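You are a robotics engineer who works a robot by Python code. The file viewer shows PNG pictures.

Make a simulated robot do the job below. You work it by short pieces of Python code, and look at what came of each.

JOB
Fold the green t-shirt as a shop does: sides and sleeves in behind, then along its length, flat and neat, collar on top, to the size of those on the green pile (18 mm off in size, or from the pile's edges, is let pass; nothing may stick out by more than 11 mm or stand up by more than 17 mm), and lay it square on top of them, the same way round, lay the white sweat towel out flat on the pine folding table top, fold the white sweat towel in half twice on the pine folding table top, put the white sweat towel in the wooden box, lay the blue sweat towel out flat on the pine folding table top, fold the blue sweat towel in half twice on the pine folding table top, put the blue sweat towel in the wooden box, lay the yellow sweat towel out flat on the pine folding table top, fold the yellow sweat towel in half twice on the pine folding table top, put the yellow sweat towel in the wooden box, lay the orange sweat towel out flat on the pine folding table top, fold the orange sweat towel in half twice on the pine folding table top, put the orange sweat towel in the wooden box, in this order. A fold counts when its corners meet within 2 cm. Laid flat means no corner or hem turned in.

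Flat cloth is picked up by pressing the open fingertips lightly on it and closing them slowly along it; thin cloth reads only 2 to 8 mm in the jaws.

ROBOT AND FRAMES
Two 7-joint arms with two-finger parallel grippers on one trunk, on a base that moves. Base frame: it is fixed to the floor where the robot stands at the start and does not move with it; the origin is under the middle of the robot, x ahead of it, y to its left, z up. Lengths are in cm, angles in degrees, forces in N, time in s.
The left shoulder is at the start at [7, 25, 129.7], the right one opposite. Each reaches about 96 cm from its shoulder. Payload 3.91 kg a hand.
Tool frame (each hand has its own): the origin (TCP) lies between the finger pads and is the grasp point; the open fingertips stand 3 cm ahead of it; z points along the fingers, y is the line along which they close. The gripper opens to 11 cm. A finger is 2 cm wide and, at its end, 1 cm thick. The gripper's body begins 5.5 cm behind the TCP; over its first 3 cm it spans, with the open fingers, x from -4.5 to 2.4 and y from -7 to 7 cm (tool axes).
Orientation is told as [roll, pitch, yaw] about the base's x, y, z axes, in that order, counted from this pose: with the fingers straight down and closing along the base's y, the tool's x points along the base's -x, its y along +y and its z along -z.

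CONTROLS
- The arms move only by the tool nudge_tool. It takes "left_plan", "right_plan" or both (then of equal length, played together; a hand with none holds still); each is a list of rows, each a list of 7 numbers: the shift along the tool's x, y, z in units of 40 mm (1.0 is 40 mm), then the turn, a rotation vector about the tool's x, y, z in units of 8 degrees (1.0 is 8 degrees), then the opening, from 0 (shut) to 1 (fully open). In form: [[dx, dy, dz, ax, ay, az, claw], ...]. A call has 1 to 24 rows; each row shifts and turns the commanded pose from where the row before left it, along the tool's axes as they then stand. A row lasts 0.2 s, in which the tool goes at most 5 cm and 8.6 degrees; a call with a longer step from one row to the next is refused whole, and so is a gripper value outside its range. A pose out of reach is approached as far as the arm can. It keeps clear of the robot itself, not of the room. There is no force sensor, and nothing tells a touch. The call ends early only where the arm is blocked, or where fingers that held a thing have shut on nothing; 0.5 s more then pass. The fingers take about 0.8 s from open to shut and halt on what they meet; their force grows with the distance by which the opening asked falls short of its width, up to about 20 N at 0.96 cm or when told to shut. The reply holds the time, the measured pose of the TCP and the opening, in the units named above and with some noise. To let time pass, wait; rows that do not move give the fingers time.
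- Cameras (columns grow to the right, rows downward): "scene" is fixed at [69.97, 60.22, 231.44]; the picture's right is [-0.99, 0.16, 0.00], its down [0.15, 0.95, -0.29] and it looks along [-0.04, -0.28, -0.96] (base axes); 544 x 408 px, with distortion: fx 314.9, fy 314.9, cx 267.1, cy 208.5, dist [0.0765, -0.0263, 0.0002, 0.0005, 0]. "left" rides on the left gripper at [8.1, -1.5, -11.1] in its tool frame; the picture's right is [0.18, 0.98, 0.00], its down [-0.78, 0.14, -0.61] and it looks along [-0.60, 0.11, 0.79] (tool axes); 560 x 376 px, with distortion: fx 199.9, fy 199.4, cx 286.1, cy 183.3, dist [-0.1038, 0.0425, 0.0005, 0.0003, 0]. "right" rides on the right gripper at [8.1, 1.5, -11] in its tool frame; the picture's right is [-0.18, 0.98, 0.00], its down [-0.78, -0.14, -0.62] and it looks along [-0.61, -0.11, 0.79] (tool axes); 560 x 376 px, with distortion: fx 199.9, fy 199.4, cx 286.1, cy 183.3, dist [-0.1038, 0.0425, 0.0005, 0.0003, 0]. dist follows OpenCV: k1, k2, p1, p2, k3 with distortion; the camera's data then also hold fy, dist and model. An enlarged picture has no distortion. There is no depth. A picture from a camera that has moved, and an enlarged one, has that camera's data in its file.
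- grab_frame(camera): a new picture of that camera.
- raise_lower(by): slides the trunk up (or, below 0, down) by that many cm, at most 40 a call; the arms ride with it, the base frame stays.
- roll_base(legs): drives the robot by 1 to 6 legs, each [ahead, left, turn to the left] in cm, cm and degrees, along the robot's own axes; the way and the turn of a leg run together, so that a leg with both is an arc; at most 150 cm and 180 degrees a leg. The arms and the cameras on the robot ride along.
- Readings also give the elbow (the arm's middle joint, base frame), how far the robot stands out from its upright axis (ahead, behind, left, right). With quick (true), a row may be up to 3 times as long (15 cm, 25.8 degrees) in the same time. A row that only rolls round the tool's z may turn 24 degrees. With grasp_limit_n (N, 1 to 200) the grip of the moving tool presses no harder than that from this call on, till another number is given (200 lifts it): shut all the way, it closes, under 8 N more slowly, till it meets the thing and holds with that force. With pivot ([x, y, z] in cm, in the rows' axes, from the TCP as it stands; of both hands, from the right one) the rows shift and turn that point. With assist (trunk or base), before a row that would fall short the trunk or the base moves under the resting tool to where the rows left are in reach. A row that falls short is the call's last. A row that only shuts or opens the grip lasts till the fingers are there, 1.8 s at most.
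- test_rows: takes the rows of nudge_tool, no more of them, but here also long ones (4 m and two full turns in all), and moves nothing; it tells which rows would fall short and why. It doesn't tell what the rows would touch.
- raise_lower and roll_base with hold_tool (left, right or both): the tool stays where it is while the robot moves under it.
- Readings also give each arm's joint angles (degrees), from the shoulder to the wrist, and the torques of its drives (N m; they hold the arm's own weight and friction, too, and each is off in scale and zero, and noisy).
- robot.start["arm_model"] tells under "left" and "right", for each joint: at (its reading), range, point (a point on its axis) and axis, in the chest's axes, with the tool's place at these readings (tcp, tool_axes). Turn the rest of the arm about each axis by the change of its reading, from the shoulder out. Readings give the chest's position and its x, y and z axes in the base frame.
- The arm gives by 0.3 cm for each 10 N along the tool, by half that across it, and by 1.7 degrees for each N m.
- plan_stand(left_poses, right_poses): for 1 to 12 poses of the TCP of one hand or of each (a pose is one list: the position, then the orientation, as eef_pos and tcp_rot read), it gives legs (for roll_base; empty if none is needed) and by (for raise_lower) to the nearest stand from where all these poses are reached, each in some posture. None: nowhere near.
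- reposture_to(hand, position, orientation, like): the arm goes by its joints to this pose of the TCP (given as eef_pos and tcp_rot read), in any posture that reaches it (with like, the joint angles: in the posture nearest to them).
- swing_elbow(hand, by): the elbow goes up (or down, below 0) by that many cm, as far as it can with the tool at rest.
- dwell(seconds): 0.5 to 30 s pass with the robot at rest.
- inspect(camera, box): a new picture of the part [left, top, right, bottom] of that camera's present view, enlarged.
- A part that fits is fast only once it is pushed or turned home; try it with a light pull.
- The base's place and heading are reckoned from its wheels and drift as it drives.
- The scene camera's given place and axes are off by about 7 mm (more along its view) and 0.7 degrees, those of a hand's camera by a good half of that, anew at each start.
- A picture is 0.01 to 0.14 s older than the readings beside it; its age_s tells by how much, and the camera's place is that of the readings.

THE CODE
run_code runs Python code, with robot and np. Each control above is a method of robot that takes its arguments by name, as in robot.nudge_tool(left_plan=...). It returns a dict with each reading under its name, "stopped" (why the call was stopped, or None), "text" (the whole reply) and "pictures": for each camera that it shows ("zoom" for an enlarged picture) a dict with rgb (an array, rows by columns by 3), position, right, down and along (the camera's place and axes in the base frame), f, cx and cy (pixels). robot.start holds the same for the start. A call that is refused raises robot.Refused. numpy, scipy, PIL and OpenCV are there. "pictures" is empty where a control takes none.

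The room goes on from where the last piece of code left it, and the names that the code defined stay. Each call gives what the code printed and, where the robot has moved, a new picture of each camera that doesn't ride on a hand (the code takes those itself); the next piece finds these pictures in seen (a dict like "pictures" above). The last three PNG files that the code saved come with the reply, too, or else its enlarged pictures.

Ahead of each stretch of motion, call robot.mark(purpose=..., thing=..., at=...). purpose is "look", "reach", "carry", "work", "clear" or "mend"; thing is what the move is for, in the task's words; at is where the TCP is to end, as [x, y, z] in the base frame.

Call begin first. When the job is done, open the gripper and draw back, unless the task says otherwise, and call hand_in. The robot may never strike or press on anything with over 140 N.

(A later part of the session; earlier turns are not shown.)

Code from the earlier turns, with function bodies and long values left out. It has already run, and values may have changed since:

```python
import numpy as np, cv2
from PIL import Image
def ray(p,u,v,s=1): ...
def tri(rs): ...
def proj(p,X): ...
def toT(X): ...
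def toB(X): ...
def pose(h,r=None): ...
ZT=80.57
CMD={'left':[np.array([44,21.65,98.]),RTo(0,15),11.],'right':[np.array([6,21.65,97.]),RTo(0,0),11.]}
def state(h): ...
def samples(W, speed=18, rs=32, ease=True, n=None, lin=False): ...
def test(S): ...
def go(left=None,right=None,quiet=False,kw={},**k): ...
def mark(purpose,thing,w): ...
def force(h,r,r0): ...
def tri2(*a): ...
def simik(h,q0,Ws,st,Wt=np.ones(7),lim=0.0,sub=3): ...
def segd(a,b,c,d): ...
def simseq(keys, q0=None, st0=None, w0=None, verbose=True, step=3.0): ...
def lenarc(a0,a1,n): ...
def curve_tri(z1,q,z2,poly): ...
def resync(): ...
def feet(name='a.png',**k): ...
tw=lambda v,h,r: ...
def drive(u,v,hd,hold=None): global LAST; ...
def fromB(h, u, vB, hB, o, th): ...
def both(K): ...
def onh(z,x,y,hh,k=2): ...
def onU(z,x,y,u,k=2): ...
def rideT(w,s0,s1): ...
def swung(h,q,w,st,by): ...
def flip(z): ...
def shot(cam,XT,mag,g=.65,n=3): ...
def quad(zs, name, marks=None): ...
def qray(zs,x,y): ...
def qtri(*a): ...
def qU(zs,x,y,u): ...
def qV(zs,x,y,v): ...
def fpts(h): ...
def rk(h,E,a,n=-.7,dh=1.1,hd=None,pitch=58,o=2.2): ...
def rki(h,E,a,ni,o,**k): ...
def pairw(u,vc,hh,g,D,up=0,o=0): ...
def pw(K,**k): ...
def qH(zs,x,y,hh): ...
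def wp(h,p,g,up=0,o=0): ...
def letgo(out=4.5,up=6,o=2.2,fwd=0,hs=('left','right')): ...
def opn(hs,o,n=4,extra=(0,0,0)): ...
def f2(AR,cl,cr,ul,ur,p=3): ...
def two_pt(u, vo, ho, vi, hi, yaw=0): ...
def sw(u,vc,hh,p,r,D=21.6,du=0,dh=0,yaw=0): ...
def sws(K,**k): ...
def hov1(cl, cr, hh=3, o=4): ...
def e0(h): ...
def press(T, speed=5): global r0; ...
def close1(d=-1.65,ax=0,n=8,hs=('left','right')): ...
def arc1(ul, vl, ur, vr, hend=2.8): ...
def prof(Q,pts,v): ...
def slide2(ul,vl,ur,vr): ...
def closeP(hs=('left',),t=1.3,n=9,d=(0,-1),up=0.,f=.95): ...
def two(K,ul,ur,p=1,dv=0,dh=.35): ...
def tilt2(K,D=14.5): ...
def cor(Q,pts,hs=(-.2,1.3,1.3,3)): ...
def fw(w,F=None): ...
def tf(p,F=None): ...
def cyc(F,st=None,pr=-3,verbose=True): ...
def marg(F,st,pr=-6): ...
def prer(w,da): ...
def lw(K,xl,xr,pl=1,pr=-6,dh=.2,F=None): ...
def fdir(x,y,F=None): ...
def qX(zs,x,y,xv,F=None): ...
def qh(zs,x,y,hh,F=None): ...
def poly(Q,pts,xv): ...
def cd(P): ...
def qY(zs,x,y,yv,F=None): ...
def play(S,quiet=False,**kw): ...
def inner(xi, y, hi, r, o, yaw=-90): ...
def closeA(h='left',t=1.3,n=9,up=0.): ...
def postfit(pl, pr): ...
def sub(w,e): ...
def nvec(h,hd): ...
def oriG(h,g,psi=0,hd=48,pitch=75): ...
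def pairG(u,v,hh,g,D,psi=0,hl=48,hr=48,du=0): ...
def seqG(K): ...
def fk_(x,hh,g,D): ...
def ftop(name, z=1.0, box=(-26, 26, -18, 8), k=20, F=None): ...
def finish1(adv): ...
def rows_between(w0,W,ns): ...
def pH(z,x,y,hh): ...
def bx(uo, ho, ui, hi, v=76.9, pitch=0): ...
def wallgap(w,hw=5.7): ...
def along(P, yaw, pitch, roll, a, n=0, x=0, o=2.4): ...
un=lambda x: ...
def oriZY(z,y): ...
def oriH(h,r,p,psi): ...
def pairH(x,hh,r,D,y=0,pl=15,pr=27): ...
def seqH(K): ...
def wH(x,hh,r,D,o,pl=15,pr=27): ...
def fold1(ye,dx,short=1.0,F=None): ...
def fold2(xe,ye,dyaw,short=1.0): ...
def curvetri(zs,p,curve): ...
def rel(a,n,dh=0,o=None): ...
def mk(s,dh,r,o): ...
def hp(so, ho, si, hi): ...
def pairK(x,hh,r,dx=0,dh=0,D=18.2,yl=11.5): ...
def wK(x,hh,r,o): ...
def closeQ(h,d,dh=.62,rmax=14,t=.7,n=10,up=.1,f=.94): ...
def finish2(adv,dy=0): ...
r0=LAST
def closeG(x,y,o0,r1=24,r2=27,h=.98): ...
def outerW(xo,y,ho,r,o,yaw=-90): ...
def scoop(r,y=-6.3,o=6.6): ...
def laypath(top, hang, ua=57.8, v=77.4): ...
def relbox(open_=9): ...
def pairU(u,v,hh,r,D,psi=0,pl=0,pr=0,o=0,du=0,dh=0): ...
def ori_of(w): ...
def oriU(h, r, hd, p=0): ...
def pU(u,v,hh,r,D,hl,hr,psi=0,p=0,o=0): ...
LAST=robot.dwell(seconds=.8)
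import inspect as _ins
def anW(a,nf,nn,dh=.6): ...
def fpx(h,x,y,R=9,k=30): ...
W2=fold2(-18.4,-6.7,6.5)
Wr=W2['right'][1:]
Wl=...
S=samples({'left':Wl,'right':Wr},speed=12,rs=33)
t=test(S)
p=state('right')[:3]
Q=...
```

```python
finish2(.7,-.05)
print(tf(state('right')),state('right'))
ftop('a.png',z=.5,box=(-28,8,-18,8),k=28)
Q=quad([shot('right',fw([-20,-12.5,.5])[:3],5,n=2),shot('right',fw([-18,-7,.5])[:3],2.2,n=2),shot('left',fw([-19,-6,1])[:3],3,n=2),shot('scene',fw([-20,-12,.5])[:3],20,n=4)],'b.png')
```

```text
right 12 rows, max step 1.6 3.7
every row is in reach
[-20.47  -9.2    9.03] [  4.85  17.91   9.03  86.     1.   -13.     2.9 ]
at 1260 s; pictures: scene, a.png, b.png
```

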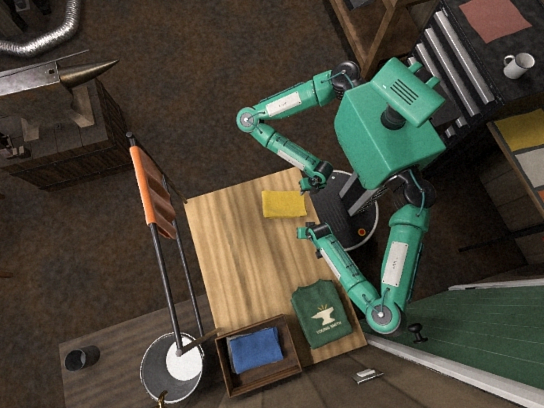

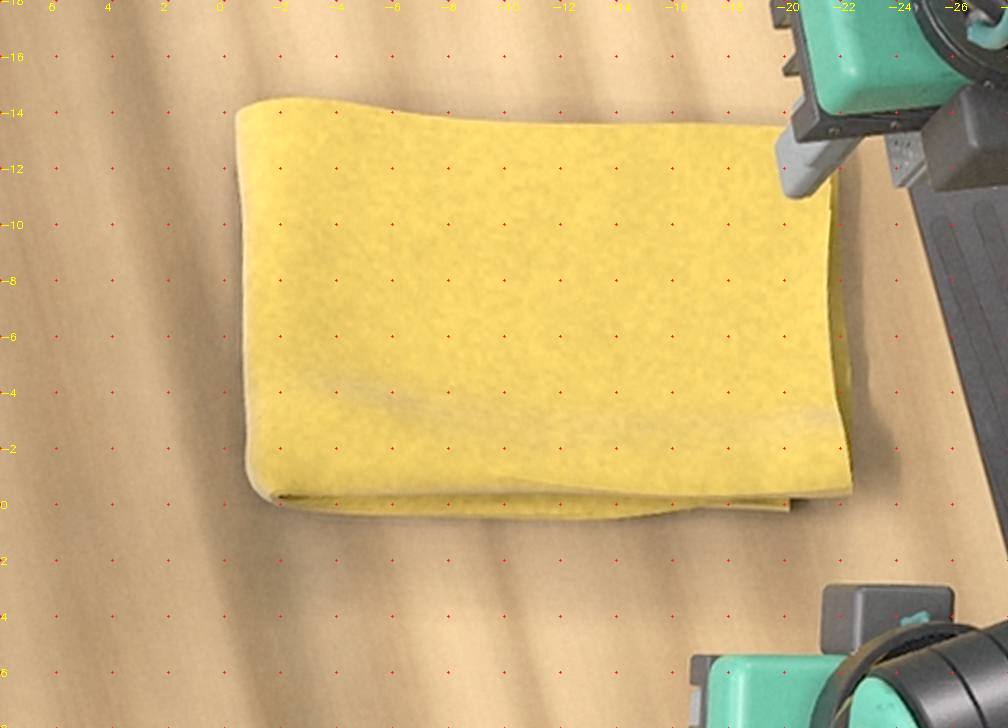

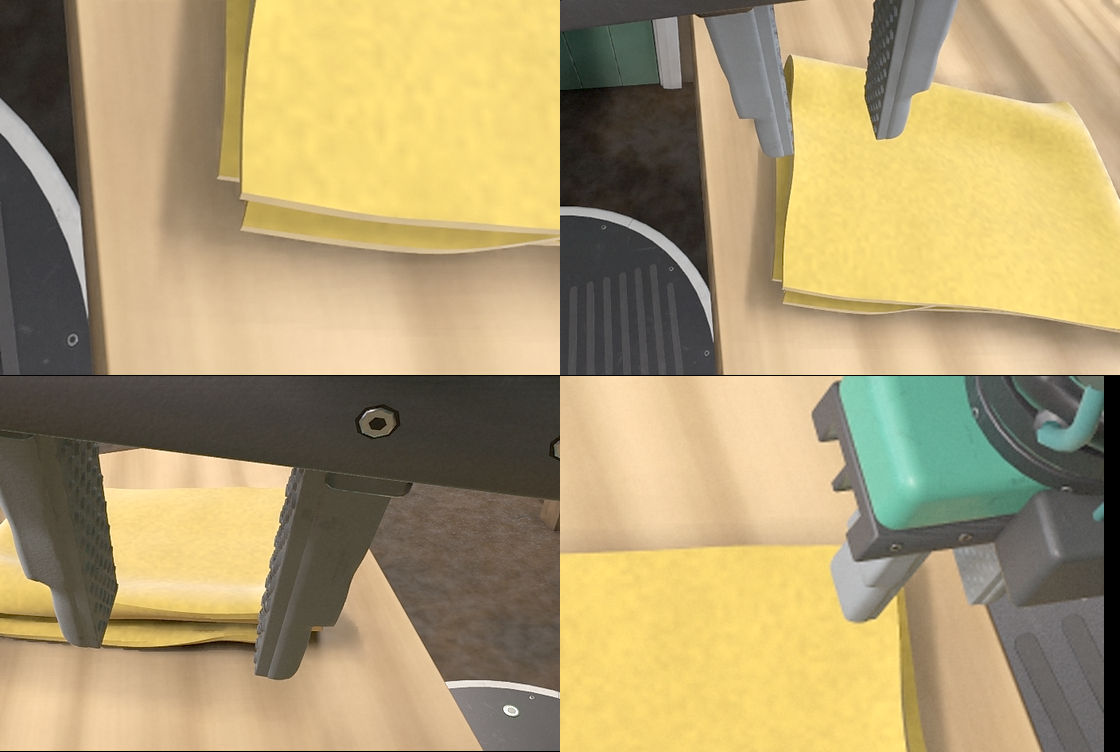

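```python
for n_,x,y,hh in(('L4',241,196,1.5),('L3',218,178,1.1),('L2',242,229,.6)): print(n_,tf(qH(Q,x,y,hh)).round(2))
```

```text
L4 [-20.92 -13.11   1.5 ]
L3 [-21.39 -12.71   1.1 ]
L2 [-20.75 -13.53   0.6 ]
at 1260 s; pictures: none, as the robot has not moved
```

```python
y=-6.3
Rw=[[9,9,11.5,76,8,-8,3],[15,3,12.5,76,15,-5,3],[22,-2,15,77,30,-1,3],[29,-4,18,76,47,0,3.4]]
Lw=[fw([-18.3,8.5,10.7,-90,12.5,10,4.3]),fw([-19,4,9.5,-90,9,10,5]),fw([-19.8,-2.5,7,-90,3.5,9.5,5.9]),inner(-16.7,y,3.4,9,6.4)]
simseq([(str(i),l,r,None) for i,(l,r) in enumerate(zip(Lw,Rw))])
S=samples({'left':Lw,'right':Rw},speed=14);t=test(S);print(t[:300]);assert 'every row' in t
mark('reach','yellow sweat towel',Lw[-1])
play(S)
ftop('a.png',z=.5,box=(-34,4,-18,8),k=26)
Q=quad([shot('left',fw([-19,-6,1])[:3],2.2,n=2),shot('left',fw([-20,-1,.5])[:3],4,n=2)],'b.png')
```

```text
0        err  0.0 gap  28 Lelv  74 L [  90   48 -125  134   57  -51  -14] [  5  73 128] R [  72   38 -108  141   47  -82   38] [ 18 -28 119]
1        err  0.0 gap  34 Lelv  72 L [  85   38 -122  135   51  -59   -2] [ 10  69 126] R [  76   57 -107  138   54  -64   18] [ 10 -38 123]
2        err  0.0 gap  38 Lelv  67 L [  79   23 -121  132   48  -70    9] [ 15  60 122] R [  80   72 -106  127   79  -43  -16] [  2 -43 126]
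3        err  0.0 gap  43 Lelv  59 L [  74   14 -122  125   46  -74   13] [ 16  54 118] R [  76   74 -100  114  115  -33  -53] [  1 -44 126]
left 16 rows, max step 2.3 1.8
right 16 rows, max step 2.9 5.4
every row is in reach
t 1264.7 chest z 129.57
  left tip [ 5.75 20.68  2.91] err [-0.14  0.07  0.05] [-105.4    0.4    9.1] open 6.42 q [  73   14 -121  125   45  -74   13] el [ 16  54 117] tq [15.2  0.1  8.5  6.8 -0.2  0.1  0. ]
  right tip [29.01 -3.85 18.03] err [0.   0.16 0.03] [75.5 46.9  0.3] open 3.45 q [ 75  74 -98 115 114 -34 -52] el [  0 -44 126] tq [12.4  4.1  9.6  2.   0.4  0.5  0. ]
at 1265 s; pictures: scene, a.png, b.png
```

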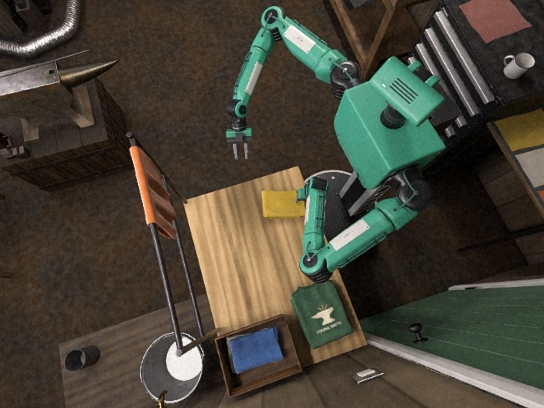

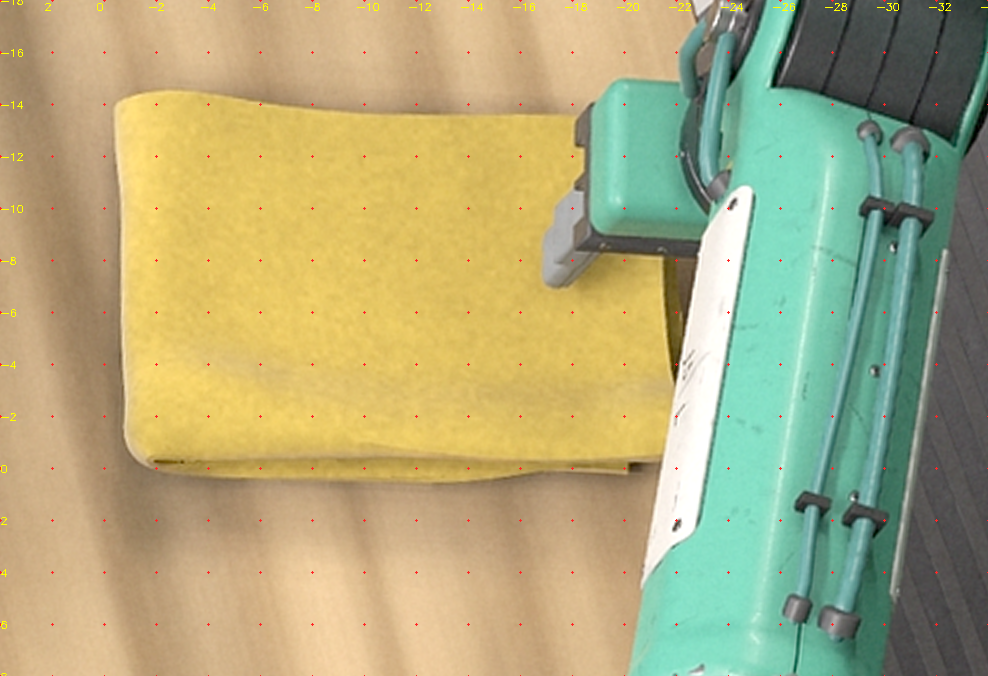

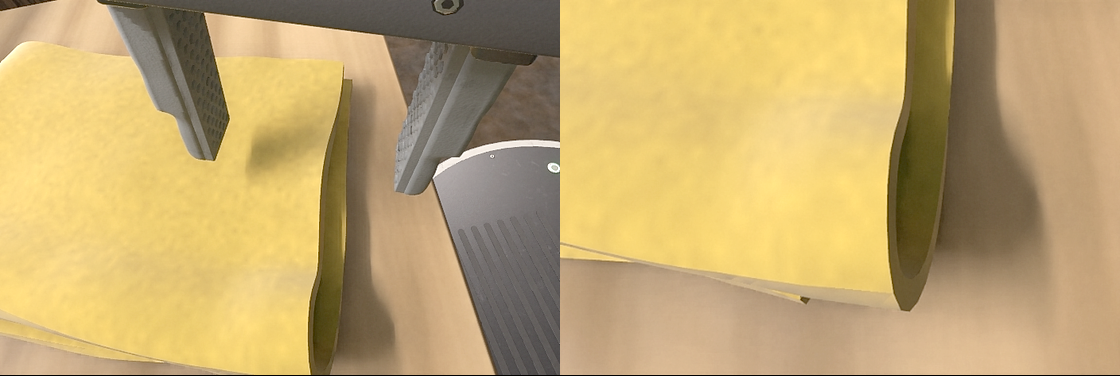

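```python
mark('work','yellow sweat towel',inner(-25.3,y,.98,9,6.4))
press({'left':inner(-16.7,y,.98,9,6.4)})
print(tf(state('left')),state('left'))
```

```text
{'left': (2.9, [5.92, 20.65, 0.46])}
[-20.    -6.33   0.25] [   6.04   20.56    0.25 -105.     -0.      9.      6.4 ]
at 1266 s; pictures: scene
```

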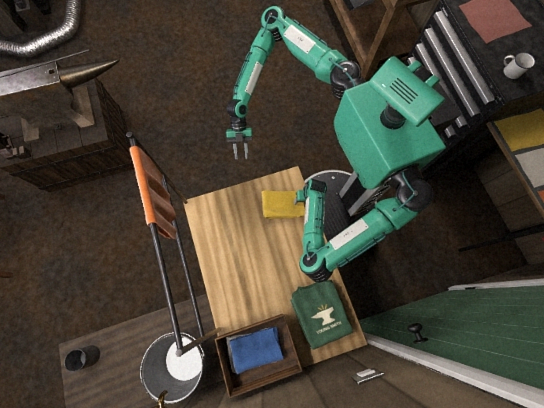

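```python
w=state('left');w2=w.copy();w2[:2]+=np.array(fdir(-1,0))*8.6;w2[2]-=.04
go(left=[w2],speed=6,quiet=True);print(force('left',LAST,r0),tf(state('left')))
ftop('a.png',z=.5,box=(-36,2,-18,8),k=26)
Q=quad([shot('left',fw([-27,-6,1])[:3],2.0,n=2),shot('left',fw([-28,-1,.3])[:3],3.5,n=2)],'b.png')
```

```text
4.584197057137216 [-28.6   -6.33   0.21]
at 1269 s; pictures: scene, a.png, b.png
```

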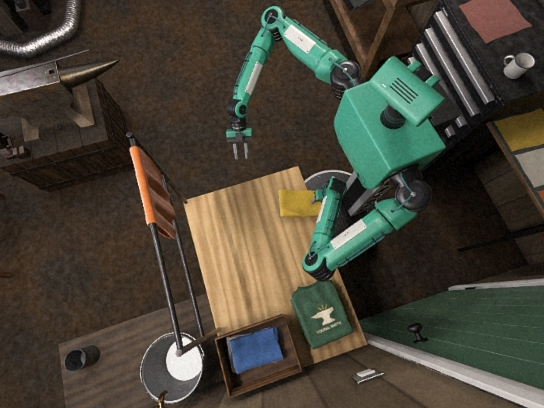

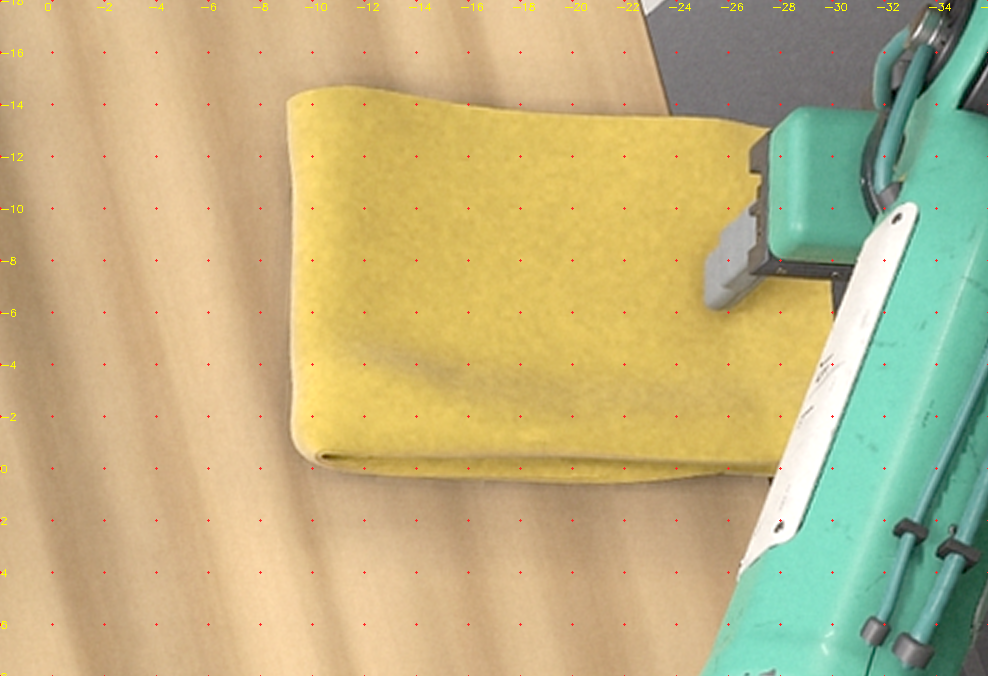

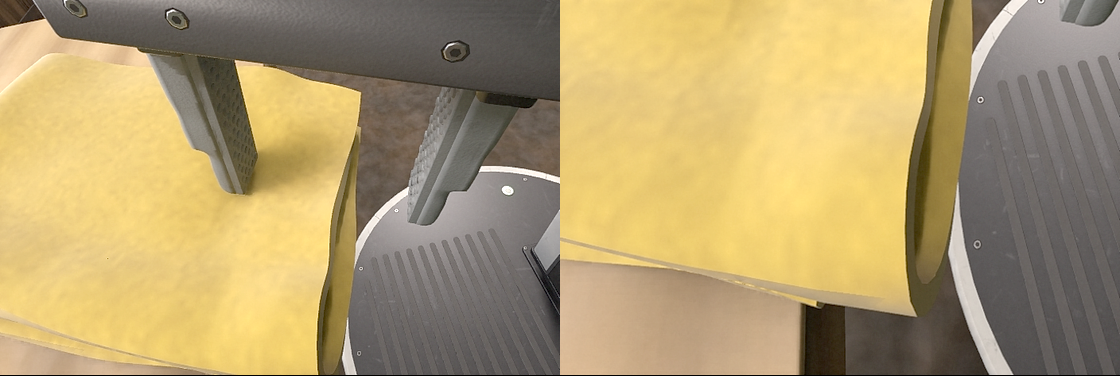

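```python
Lw=[inner(-25.35,y,2.2,14,6.6),outerW(-32.6,y,-1.4,35,6.6),outerW(-32,y,-3.4,55,6.6),outerW(-30,y,-4.4,70,6.6)]+scoop(75)[1:]
S=samples({'left':Lw},speed=7,rs=30);t=test(S);print(t[:300]);assert 'every row' in t
mark('reach','yellow sweat towel',Lw[-1])
play(S)
p=state('left')[:3]
Q=quad([shot('left',p,2.2,n=2),shot('left',fw([-28,-4,.5])[:3],4.5,n=2),shot('scene',fw([-24,-6,.5])[:3],8,n=3)],'b.png')
```

```text
left 17 rows, max step 1.5 6.3
every row is in reach
t 1272.2 chest z 129.51
  left tip [-0.03 22.3   1.85] err [-0.11  0.13  0.06] [-105.3    0.2   75. ] open 2.66 q [  25   30 -122  117  -67  -92   12] el [-8 62 97] tq [ 4.5  1.3  2.2 10.4 -1.4 -0.3  0.1]
  right tip [29.   -3.88 18.  ] err [0.   0.13 0.  ] [75.5 46.9  0.3] open 3.45 q [ 74  74 -97 114 114 -34 -52] el [  0 -44 126] tq [13.4  3.7 10.   2.   0.4  0.5  0.2]
at 1272 s; pictures: scene, b.png
```

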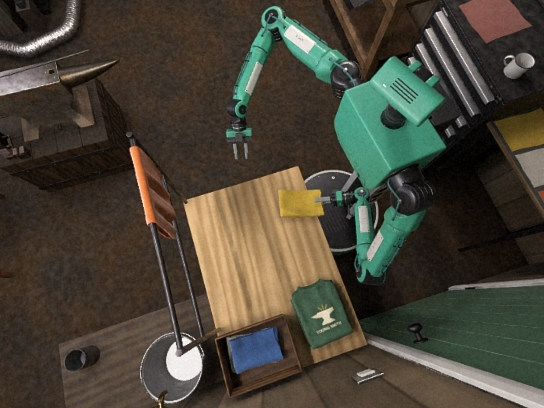

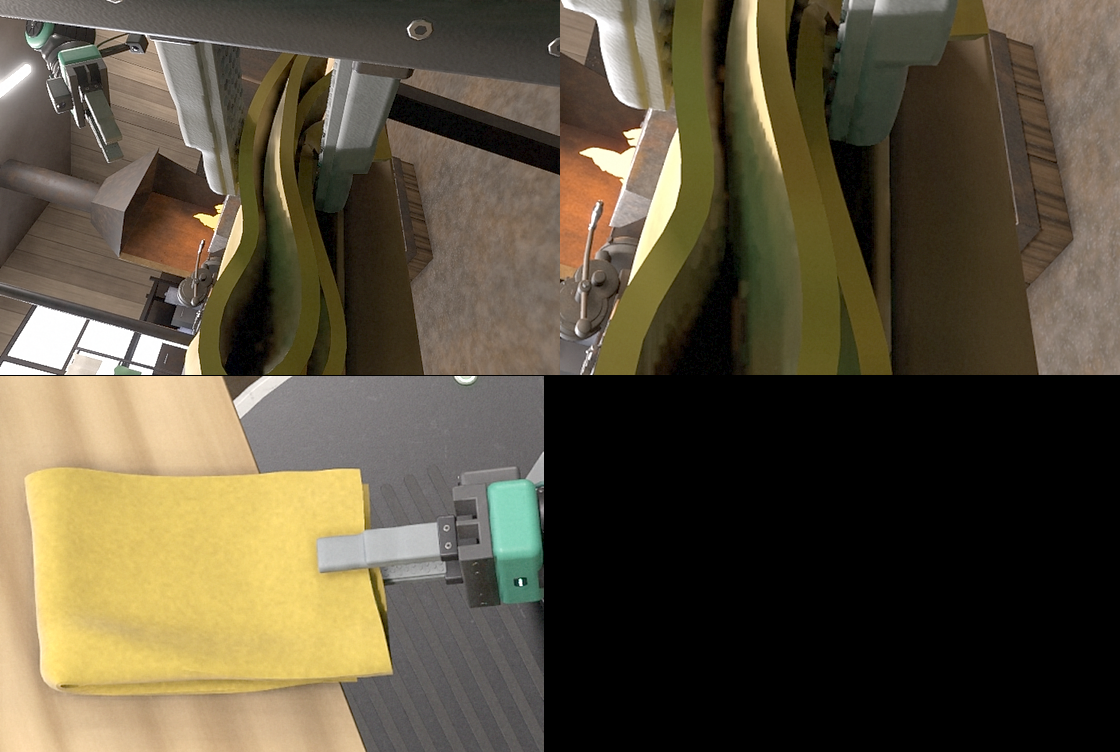

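```python
w=state('left');wa=outerW(-26.6,y,.2,75,1.0);wb=list(wa);wb[6]=0
play({'left':rows_between(w,[wa,wb],[5,3])})
p=state('left')[:3]
Q=quad([shot('left',p,2.2,n=2),shot('left',fw([-28,-5,.8])[:3],5,g=.55,n=3),shot('scene',fw([-24,-6,.5])[:3],8,n=3)],'b.png')
```

```text
t 1275.1 chest z 129.51
  left tip [-0.23 22.38  1.04] err [-0.1   0.15  0.07] [-105.3    0.3   75. ] open 1.1 q [  24   30 -121  116  -68  -92   13] el [-9 62 97] tq [ 4.4  1.7  2.9 11.5 -1.3 -0.3  0.1]
  right tip [28.98 -3.87 18.02] err [-0.02  0.13  0.02] [75.6 46.9  0.3] open 3.45 q [ 74  74 -97 114 114 -34 -52] el [  0 -44 126] tq [13.4  4.2 10.2  1.9  0.4  0.5  0. ]
at 1275 s; pictures: scene, b.png
```

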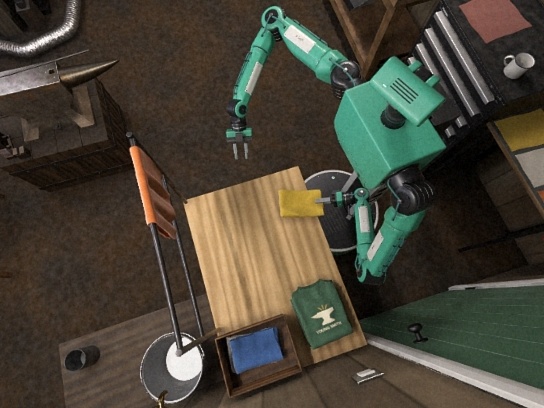

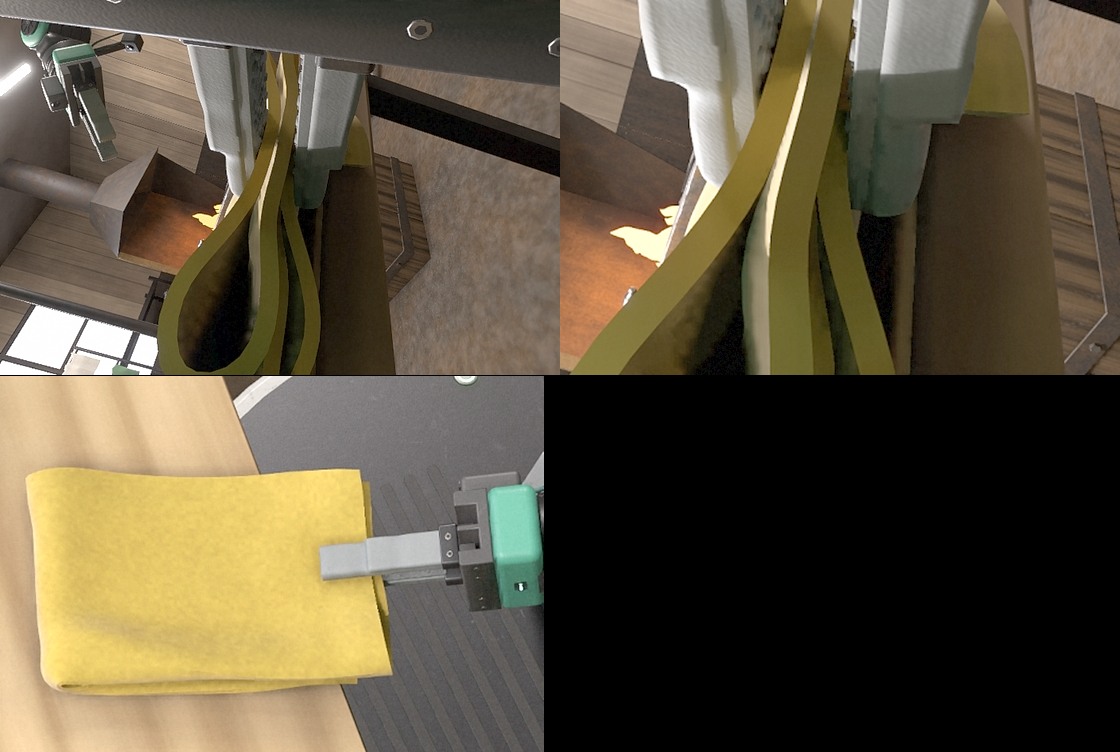

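```python
LIFT=[[1.2,21.9,3.5,-105,0,62],[4,21.2,7,-105,0,42],[5.5,21.2,8,-105,0,24],[9,20,13,-104,0,14],[14,19.5,19.5,-100,0,9],[20,22,24,-95,0,8]]
CARRY=[[34,41,32,-92,0,12],[46,63,34.3,-90,0,17],[52,77.2,33.8,-90,0,21]]
Lw=[w_+[0] for w_ in LIFT+CARRY]
S=samples({'left':Lw[:6]},speed=11,rs=28);t=test(S);print(t[:300]);assert 'every row' in t
mark('carry','yellow sweat towel',[39.8,77.2,6.8])
play(S)
p=state('left')[:3]
Q=quad([shot('left',p-[0,0,5],1.5,n=1),shot('right',p-[0,0,8],1.6,n=1),shot('scene',p-[0,0,8],7,n=1),shot('scene',[46,78,4],7,n=3)],'b.png')
```

```text
left 22 rows, max step 2.7 5.9
every row is in reach
t 1279.9 chest z 129.49
  left tip [19.81 22.05 24.14] err [-0.2   0.04  0.14] [-95.4  -0.1   8.1] open 1.08 q [  74   22  -79  120   71 -101   -6] el [ 15  59 120] tq [17.2 -0.3 10.4  2.2 -0.4  0.1  0.1]
  right tip [28.99 -3.88 18.02] err [-0.01  0.12  0.02] [75.6 46.9  0.3] open 3.45 q [ 75  74 -97 115 114 -34 -52] el [  0 -44 126] tq [12.7  4.3 10.2  1.8  0.3  0.5  0.1]
at 1282 s; pictures: scene, b.png
```

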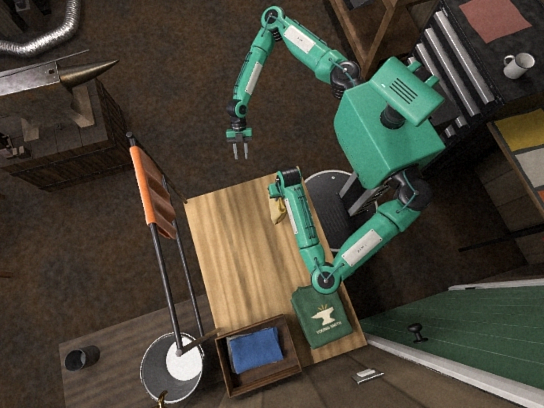

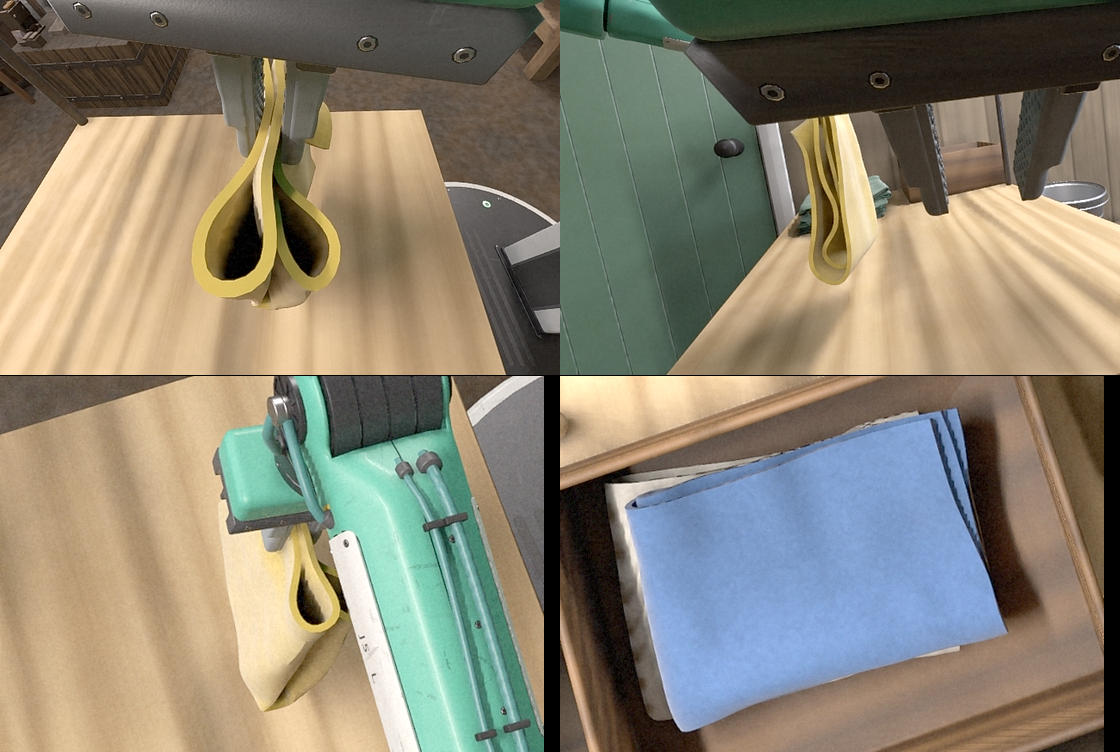

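```python
p=state('left')[:3]
Q=quad([shot('right',[19.5,16,9],3.5,n=2),shot('scene',p-[0,0,12],10,n=2),shot('right',[19.5,16,18],3,n=2),shot('left',p-[0,0,15],3,n=2)],'b.png',marks=[[20,15.3,6],[20,28.5,6]])
```

```text
at 1284 s; pictures: b.png
```

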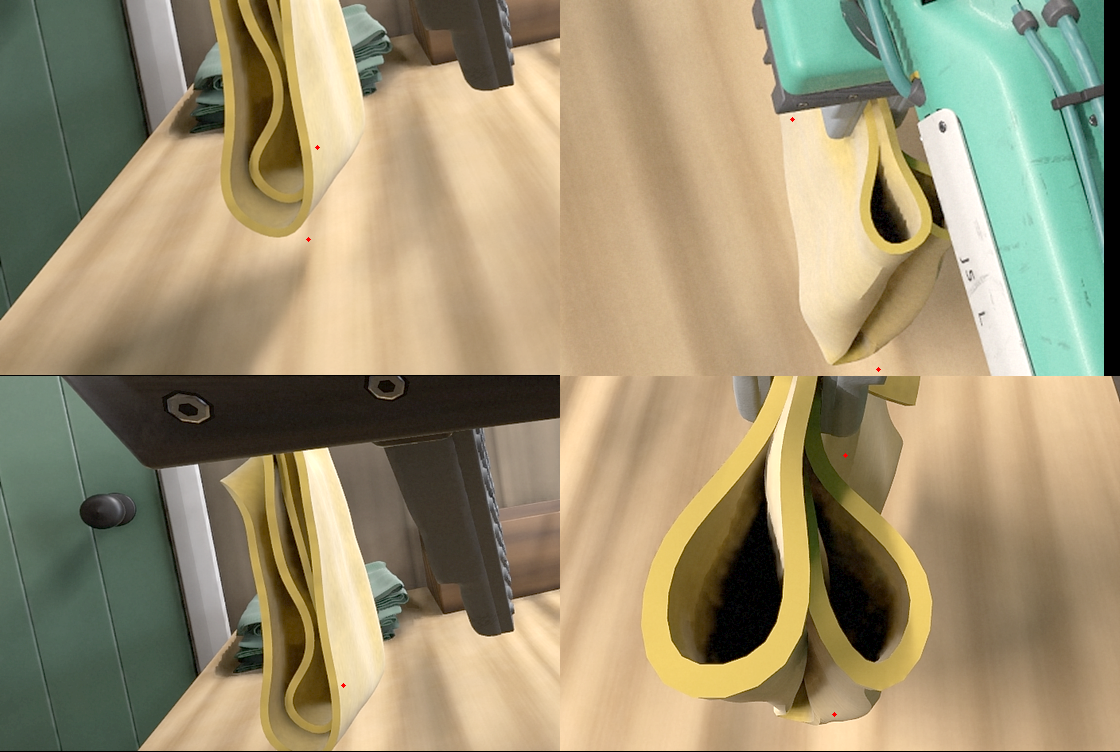

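```python
Lw=[w_+[0] for w_ in CARRY];Lw[-1][1]=77.4
S=samples({'left':Lw},speed=16,rs=28);t=test(S);print(t[:300]);assert 'every row' in t
play(S);robot.dwell(seconds=1.5)
p=state('left')[:3]
Q=quad([shot('left',p-[0,0,12],1.6,n=1),shot('scene',[50,78,10],6,n=2)],'b.png')
print(np.round(laypath(4.4,17.8,57.6,77.4),1))
```

```text
left 24 rows, max step 3.1 0.8
every row is in reach
t 1289.1 chest z 129.59
  left tip [52.08 77.48 33.77] err [ 0.1   0.09 -0.02] [-90.3   0.1  20.6] open 1.08 q [ 86  42 -66  41  75 -81 -98] el [  8  70 128] tq [22.3  1.4  7.8  4.5 -0.2  0.8  0.1]
  right tip [28.98 -3.78 18.04] err [-0.02  0.22  0.04] [75.6 46.9  0.3] open 3.45 q [ 74  74 -98 115 114 -34 -52] el [  0 -44 126] tq [12.7  4.8  9.8  2.   0.4  0.4 -0. ]
[[ 56.   77.4  25.9 -90.    0.   25.    0. ]
 [ 55.8  77.4  22.7 -90.    0.   26.    0. ]
 [ 51.5  77.4  19.6 -90.    0.   27.    0. ]
 [ 48.1  77.4  16.7 -90.    0.   27.    0. ]
 [ 45.4  77.4  13.8 -90.    0.   25.    0. ]
 [ 43.1  77.4  10.9 -90.    0.   21.    0. ]
 [ 41.3  77.4   8.5 -90.    0.   16.    0. ]
 [ 40.4  77.4   6.8 -90.    0.   12.    0. ]]
at 1291 s; pictures: scene, b.png
```

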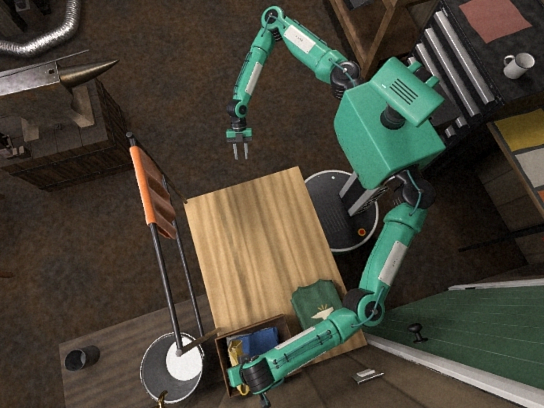

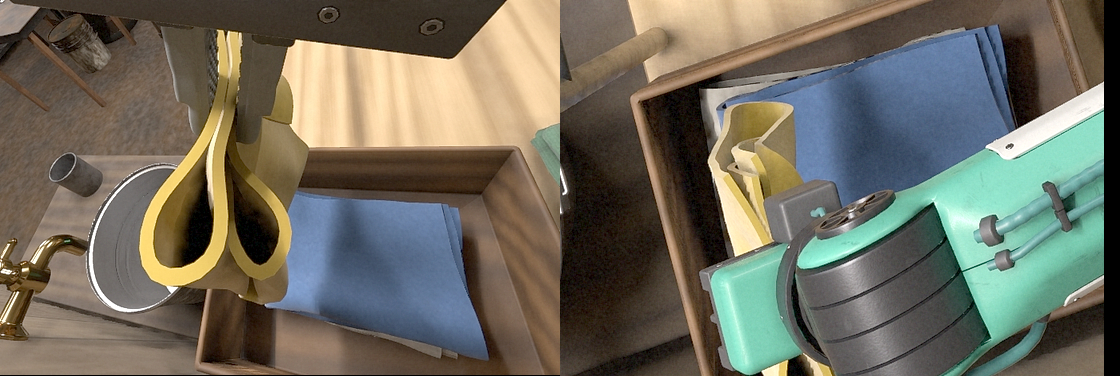

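```python
Q=quad([shot('left',p-[-1,0,15],2.6,n=2),shot('scene',[53,73,10],10,n=3)],'b.png',marks=[[54,84,16],[56.5,84,4.2],[56.5,71,4.2]])
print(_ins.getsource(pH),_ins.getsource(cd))
```

```text
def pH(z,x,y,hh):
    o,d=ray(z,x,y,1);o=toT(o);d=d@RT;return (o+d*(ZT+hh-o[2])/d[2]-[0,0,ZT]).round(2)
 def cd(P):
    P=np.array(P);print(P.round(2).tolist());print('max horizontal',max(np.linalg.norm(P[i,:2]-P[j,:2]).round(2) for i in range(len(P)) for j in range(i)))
at 1291 s; pictures: b.png
```

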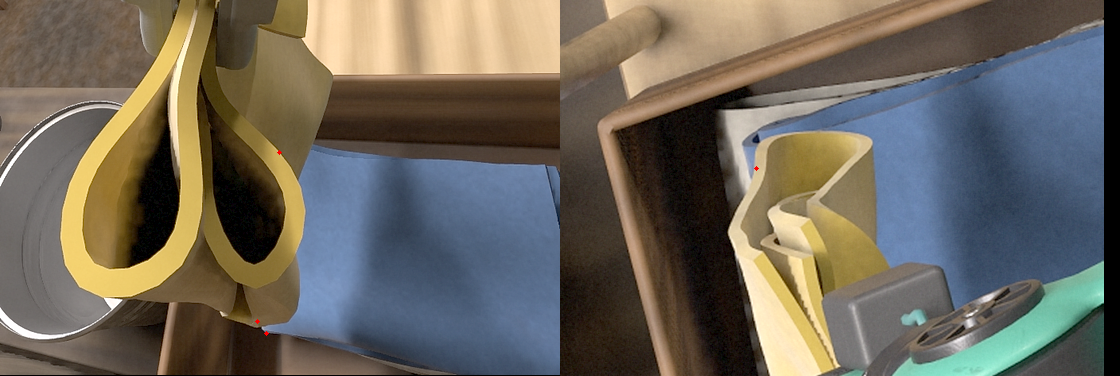

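```python
Lw=laypath(4.4,17.8,56.3,77.4);print([wallgap(w_) for w_ in Lw])
S=samples({'left':Lw},speed=8,rs=15);t=test(S);print(t[:300]);assert 'every row' in t
mark('carry','yellow sweat towel',Lw[-1])
play(S)
p=state('left')[:3]
Q=quad([shot('left',p,1.6,n=2),shot('scene',[46,76,6],7,n=3),shot('left',p+[-1,-5,0],3,n=2),shot('scene',[38,71,7],16,n=3)],'b.png')
```

```text
[9, 9, 9, 9, 9, 9, 9, 9]
left 24 rows, max step 1.8 2.7
every row is in reach
t 1296.6 chest z 129.54
  left tip [39.21 77.38  6.73] err [ 0.11 -0.01 -0.07] [-90.4   0.1  12.2] open 1.06 q [ 59  54 -69  62  77 -65 -90] el [ -2  76 118] tq [17.6  8.7  9.6  2.3 -0.2 -0.1 -0. ]
  right tip [28.96 -3.77 18.05] err [-0.03  0.23  0.05] [75.6 46.9  0.3] open 3.45 q [ 74  74 -97 115 114 -34 -52] el [  0 -44 126] tq [12.9  3.8  9.5  1.9  0.4  0.5  0. ]
at 1297 s; pictures: scene, b.png
```

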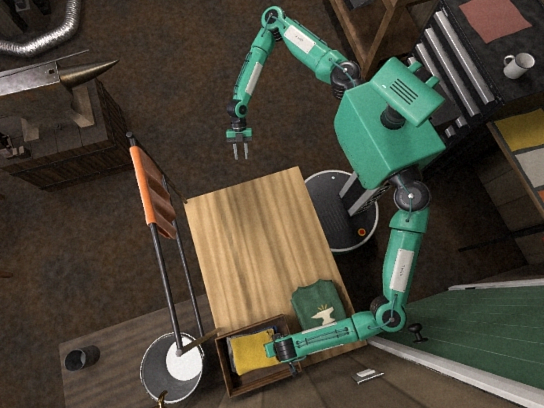

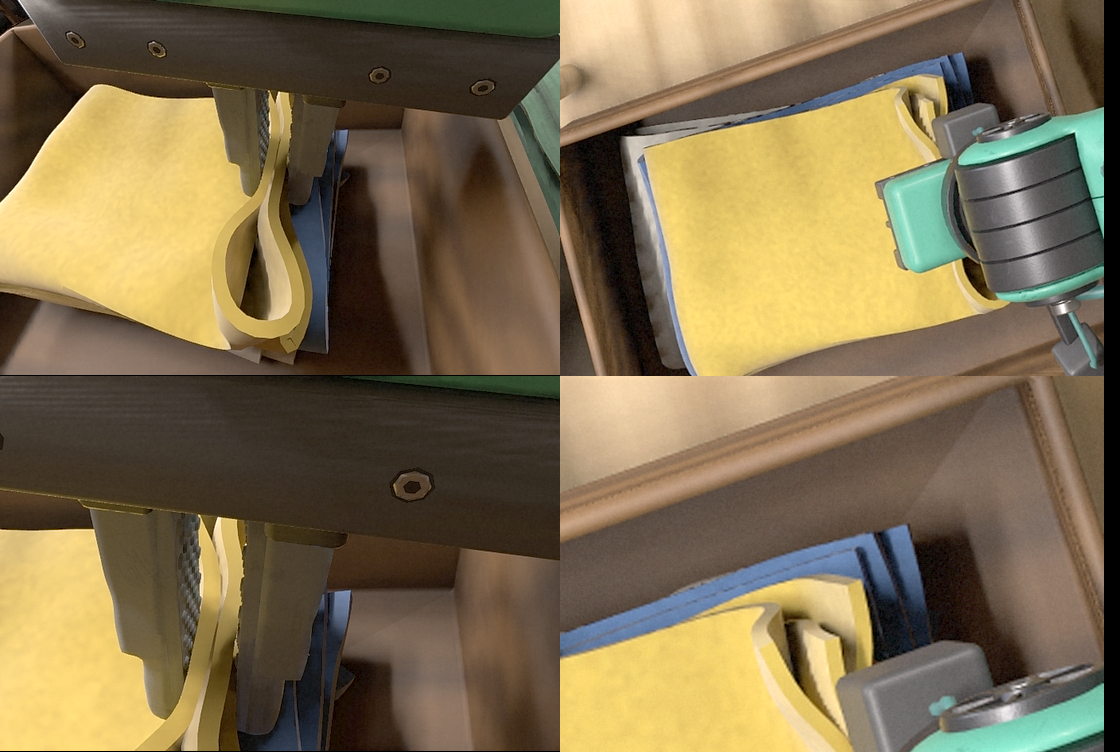

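```python
relbox()
z=shot('scene',[38,71.5,6],24,n=6);Zs=z
Image.fromarray(cv2.resize(np.ascontiguousarray(z['show']),None,fx=2,fy=2,interpolation=cv2.INTER_CUBIC)).save('a.png')
Q=quad([shot('left',[40,77,6],1.8,n=2),shot('scene',[46,77,6],7,n=3),shot('left',[36.5,71,6],6,n=3)],'b.png')
```

```text
t 1305.3 chest z 129.61
  left tip [39.67 75.82 17.27] err [ 0.08 -0.08 -0.03] [-90.5   4.    3.3] open 7.96 q [ 70  53 -69  60  81 -85 -91] el [  1  75 122] tq [19.7  5.5 10.1  2.5 -0.1  0.  -0. ]
  right tip [28.98 -3.79 18.04] err [-0.02  0.21  0.04] [75.6 46.9  0.3] open 3.45 q [ 74  74 -98 115 114 -34 -52] el [  0 -44 126] tq [13.1  3.7  9.6  1.7  0.4  0.5  0.1]
at 1305 s; pictures: scene, a.png, b.png
```

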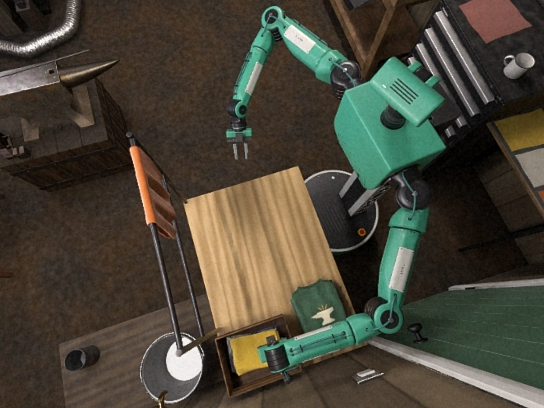

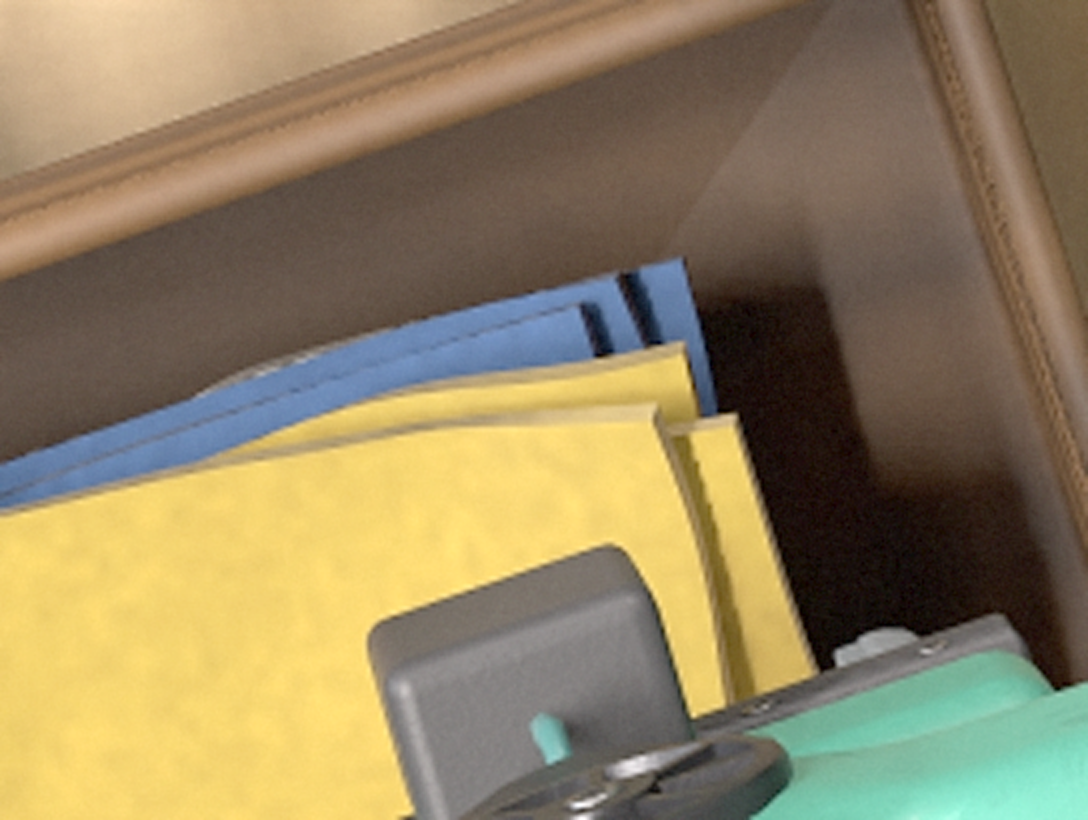

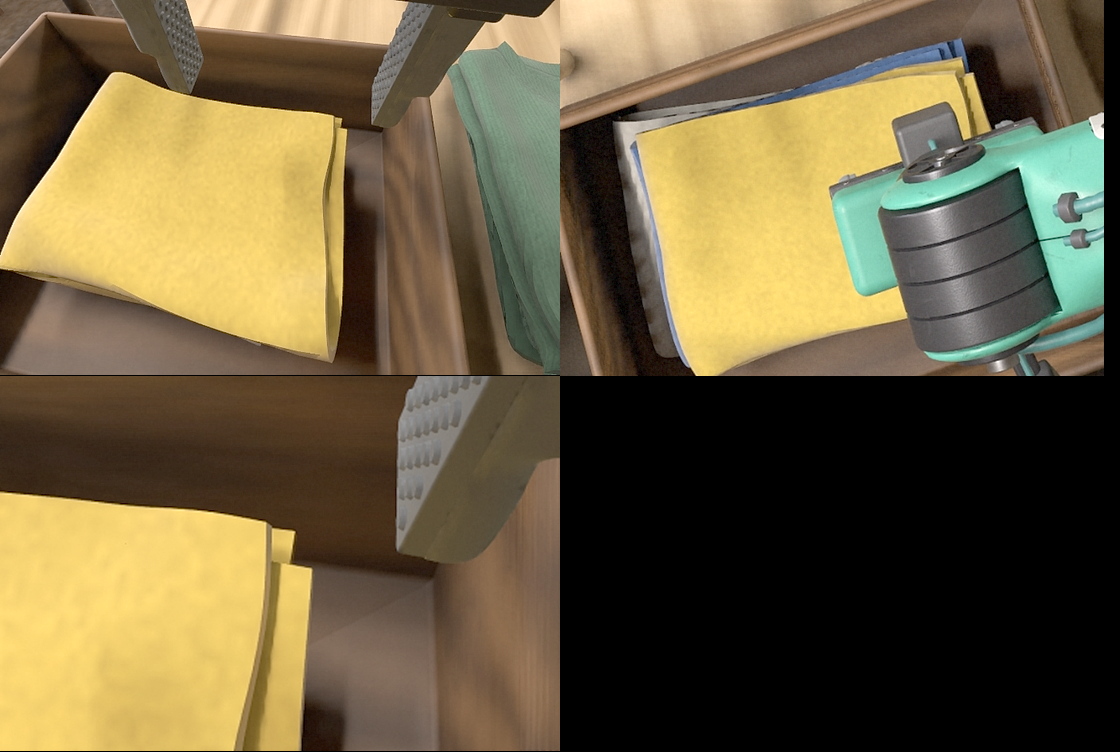

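```python
cd([pH(Zs,658/2,408/2,6.0),pH(Zs,737/2,418/2,5.4),pH(Zs,684/2,346/2,5.0)])
cd([pH(Zs,582/2,304/2,4.0),pH(Zs,620/2,273/2,3.4),pH(Zs,685/2,258/2,3)])
for a,b in(((658,410),(268,522)),((737,420),(312,568)),((684,348),(295,531))):
    X,e=tri([ray(Zs,a[0]/2,a[1]/2,1),qray(Q,*b)]);print((toT(X)-[0,0,ZT]).round(2),np.round(e,2))
```

```text
[[36.78, 71.78, 6.0], [35.81, 72.27, 5.4], [36.2, 71.22, 5.0]]
max horizontal 1.12
[[37.35, 70.37, 4.0], [36.73, 70.19, 3.4], [35.83, 70.31, 3.0]]
max horizontal 1.52
[36.75 71.6   8.47] [0.05 0.05]
[35.75 72.11  7.69] [0.09 0.09]
[36.13 71.07  7.36] [0.09 0.09]
at 1305 s; pictures: none, as the robot has not moved
```

```python
print(qtri((Q,(107,73)),(Q,(637,135))),qtri((Q,(2,268)),(Q,(690,378))))
z=shot('scene',[59,19,50],6,n=4)
Image.fromarray(cv2.resize(np.ascontiguousarray(z['show']),None,fx=2,fy=2,interpolation=cv2.INTER_CUBIC)).save('a.png');Zo=z
for X in([60.6,30.7,43.6],[59,6,43.6],[61.5,1.8,43.6],[57,18,43.6]): print(X,proj(z,toB([X[0],X[1],ZT+X[2]]))*2)
QY=Q
```

```text
Traceback (most recent call last):
  File "code476", line 1, in <module>
    print(qtri((Q,(107,73)),(Q,(637,135))),qtri((Q,(2,268)),(Q,(690,378))))
                                           ~~~~^^^^^^^^^^^^^^^^^^^^^^^^^^^
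  File "code108", line 18, in qtri
    X,e=tri([qray(zs,*q) for zs,q in a]);return (toT(X)-[0,0,ZT]).round(2),np.round(e,2)
             ~~~~^^^^^^^
  File "code108", line 16, in qray
    def qray(zs,x,y): return ray(zs[(y//376)*2+x//560],x%560,y%376,1)
                                 ~~^^^^^^^^^^^^^^^^^^^
IndexError: list index out of range
at 1305 s; pictures: none, as the robot has not moved
```

```python
print(qtri((Q,(107,73)),(Q,(637,135))),qtri((Q,(2,268)),(Q,(689,375))))
z=shot('scene',[59,19,50],6,n=4)
Image.fromarray(cv2.resize(np.ascontiguousarray(z['show']),None,fx=2,fy=2,interpolation=cv2.INTER_CUBIC)).save('a.png');Zo=z
for X in([60.6,30.7,43.6],[59,6,43.6],[61.5,1.8,43.6],[57,18,43.6]): print(X,proj(z,toB([X[0],X[1],ZT+X[2]]))*2)
QY=Q
```

```text
(array([56.28, 69.57,  7.35]), array([0.48, 0.48])) (array([57.18, 83.69,  4.64]), array([0.73, 0.73]))
[60.6, 30.7, 43.6] [[647.1  865.53]]
[59, 6, 43.6] [[514.17  85.88]]
[61.5, 1.8, 43.6] [[404.27 -12.29]]
[57, 18, 43.6] [[668.69 425.48]]
at 1305 s; pictures: a.png
```

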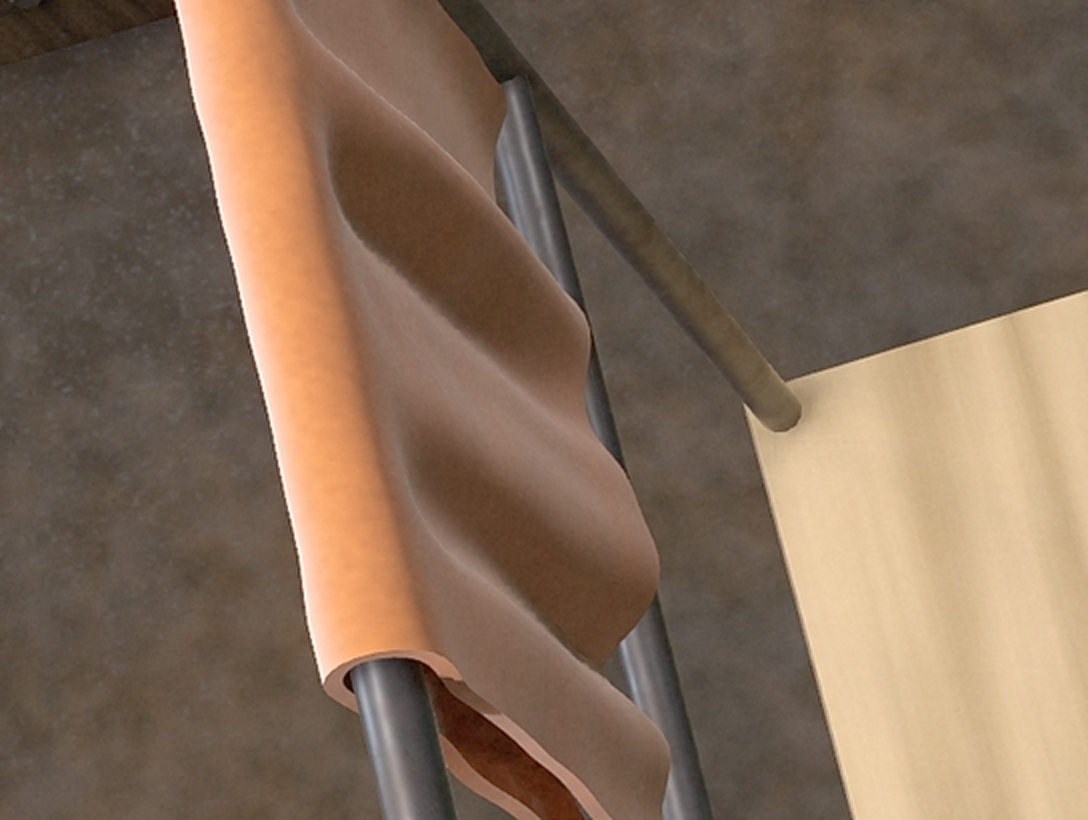

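```python
Q=quad([shot('scene',[60,30,45],14,n=5),shot('scene',[60,5,45],14,n=5,g=.55),shot('scene',[60,18,50],4,n=3)],'a.png',marks=[[60.6,30.7,43.6]])
QO=Q
```

```text
at 1305 s; pictures: a.png
```

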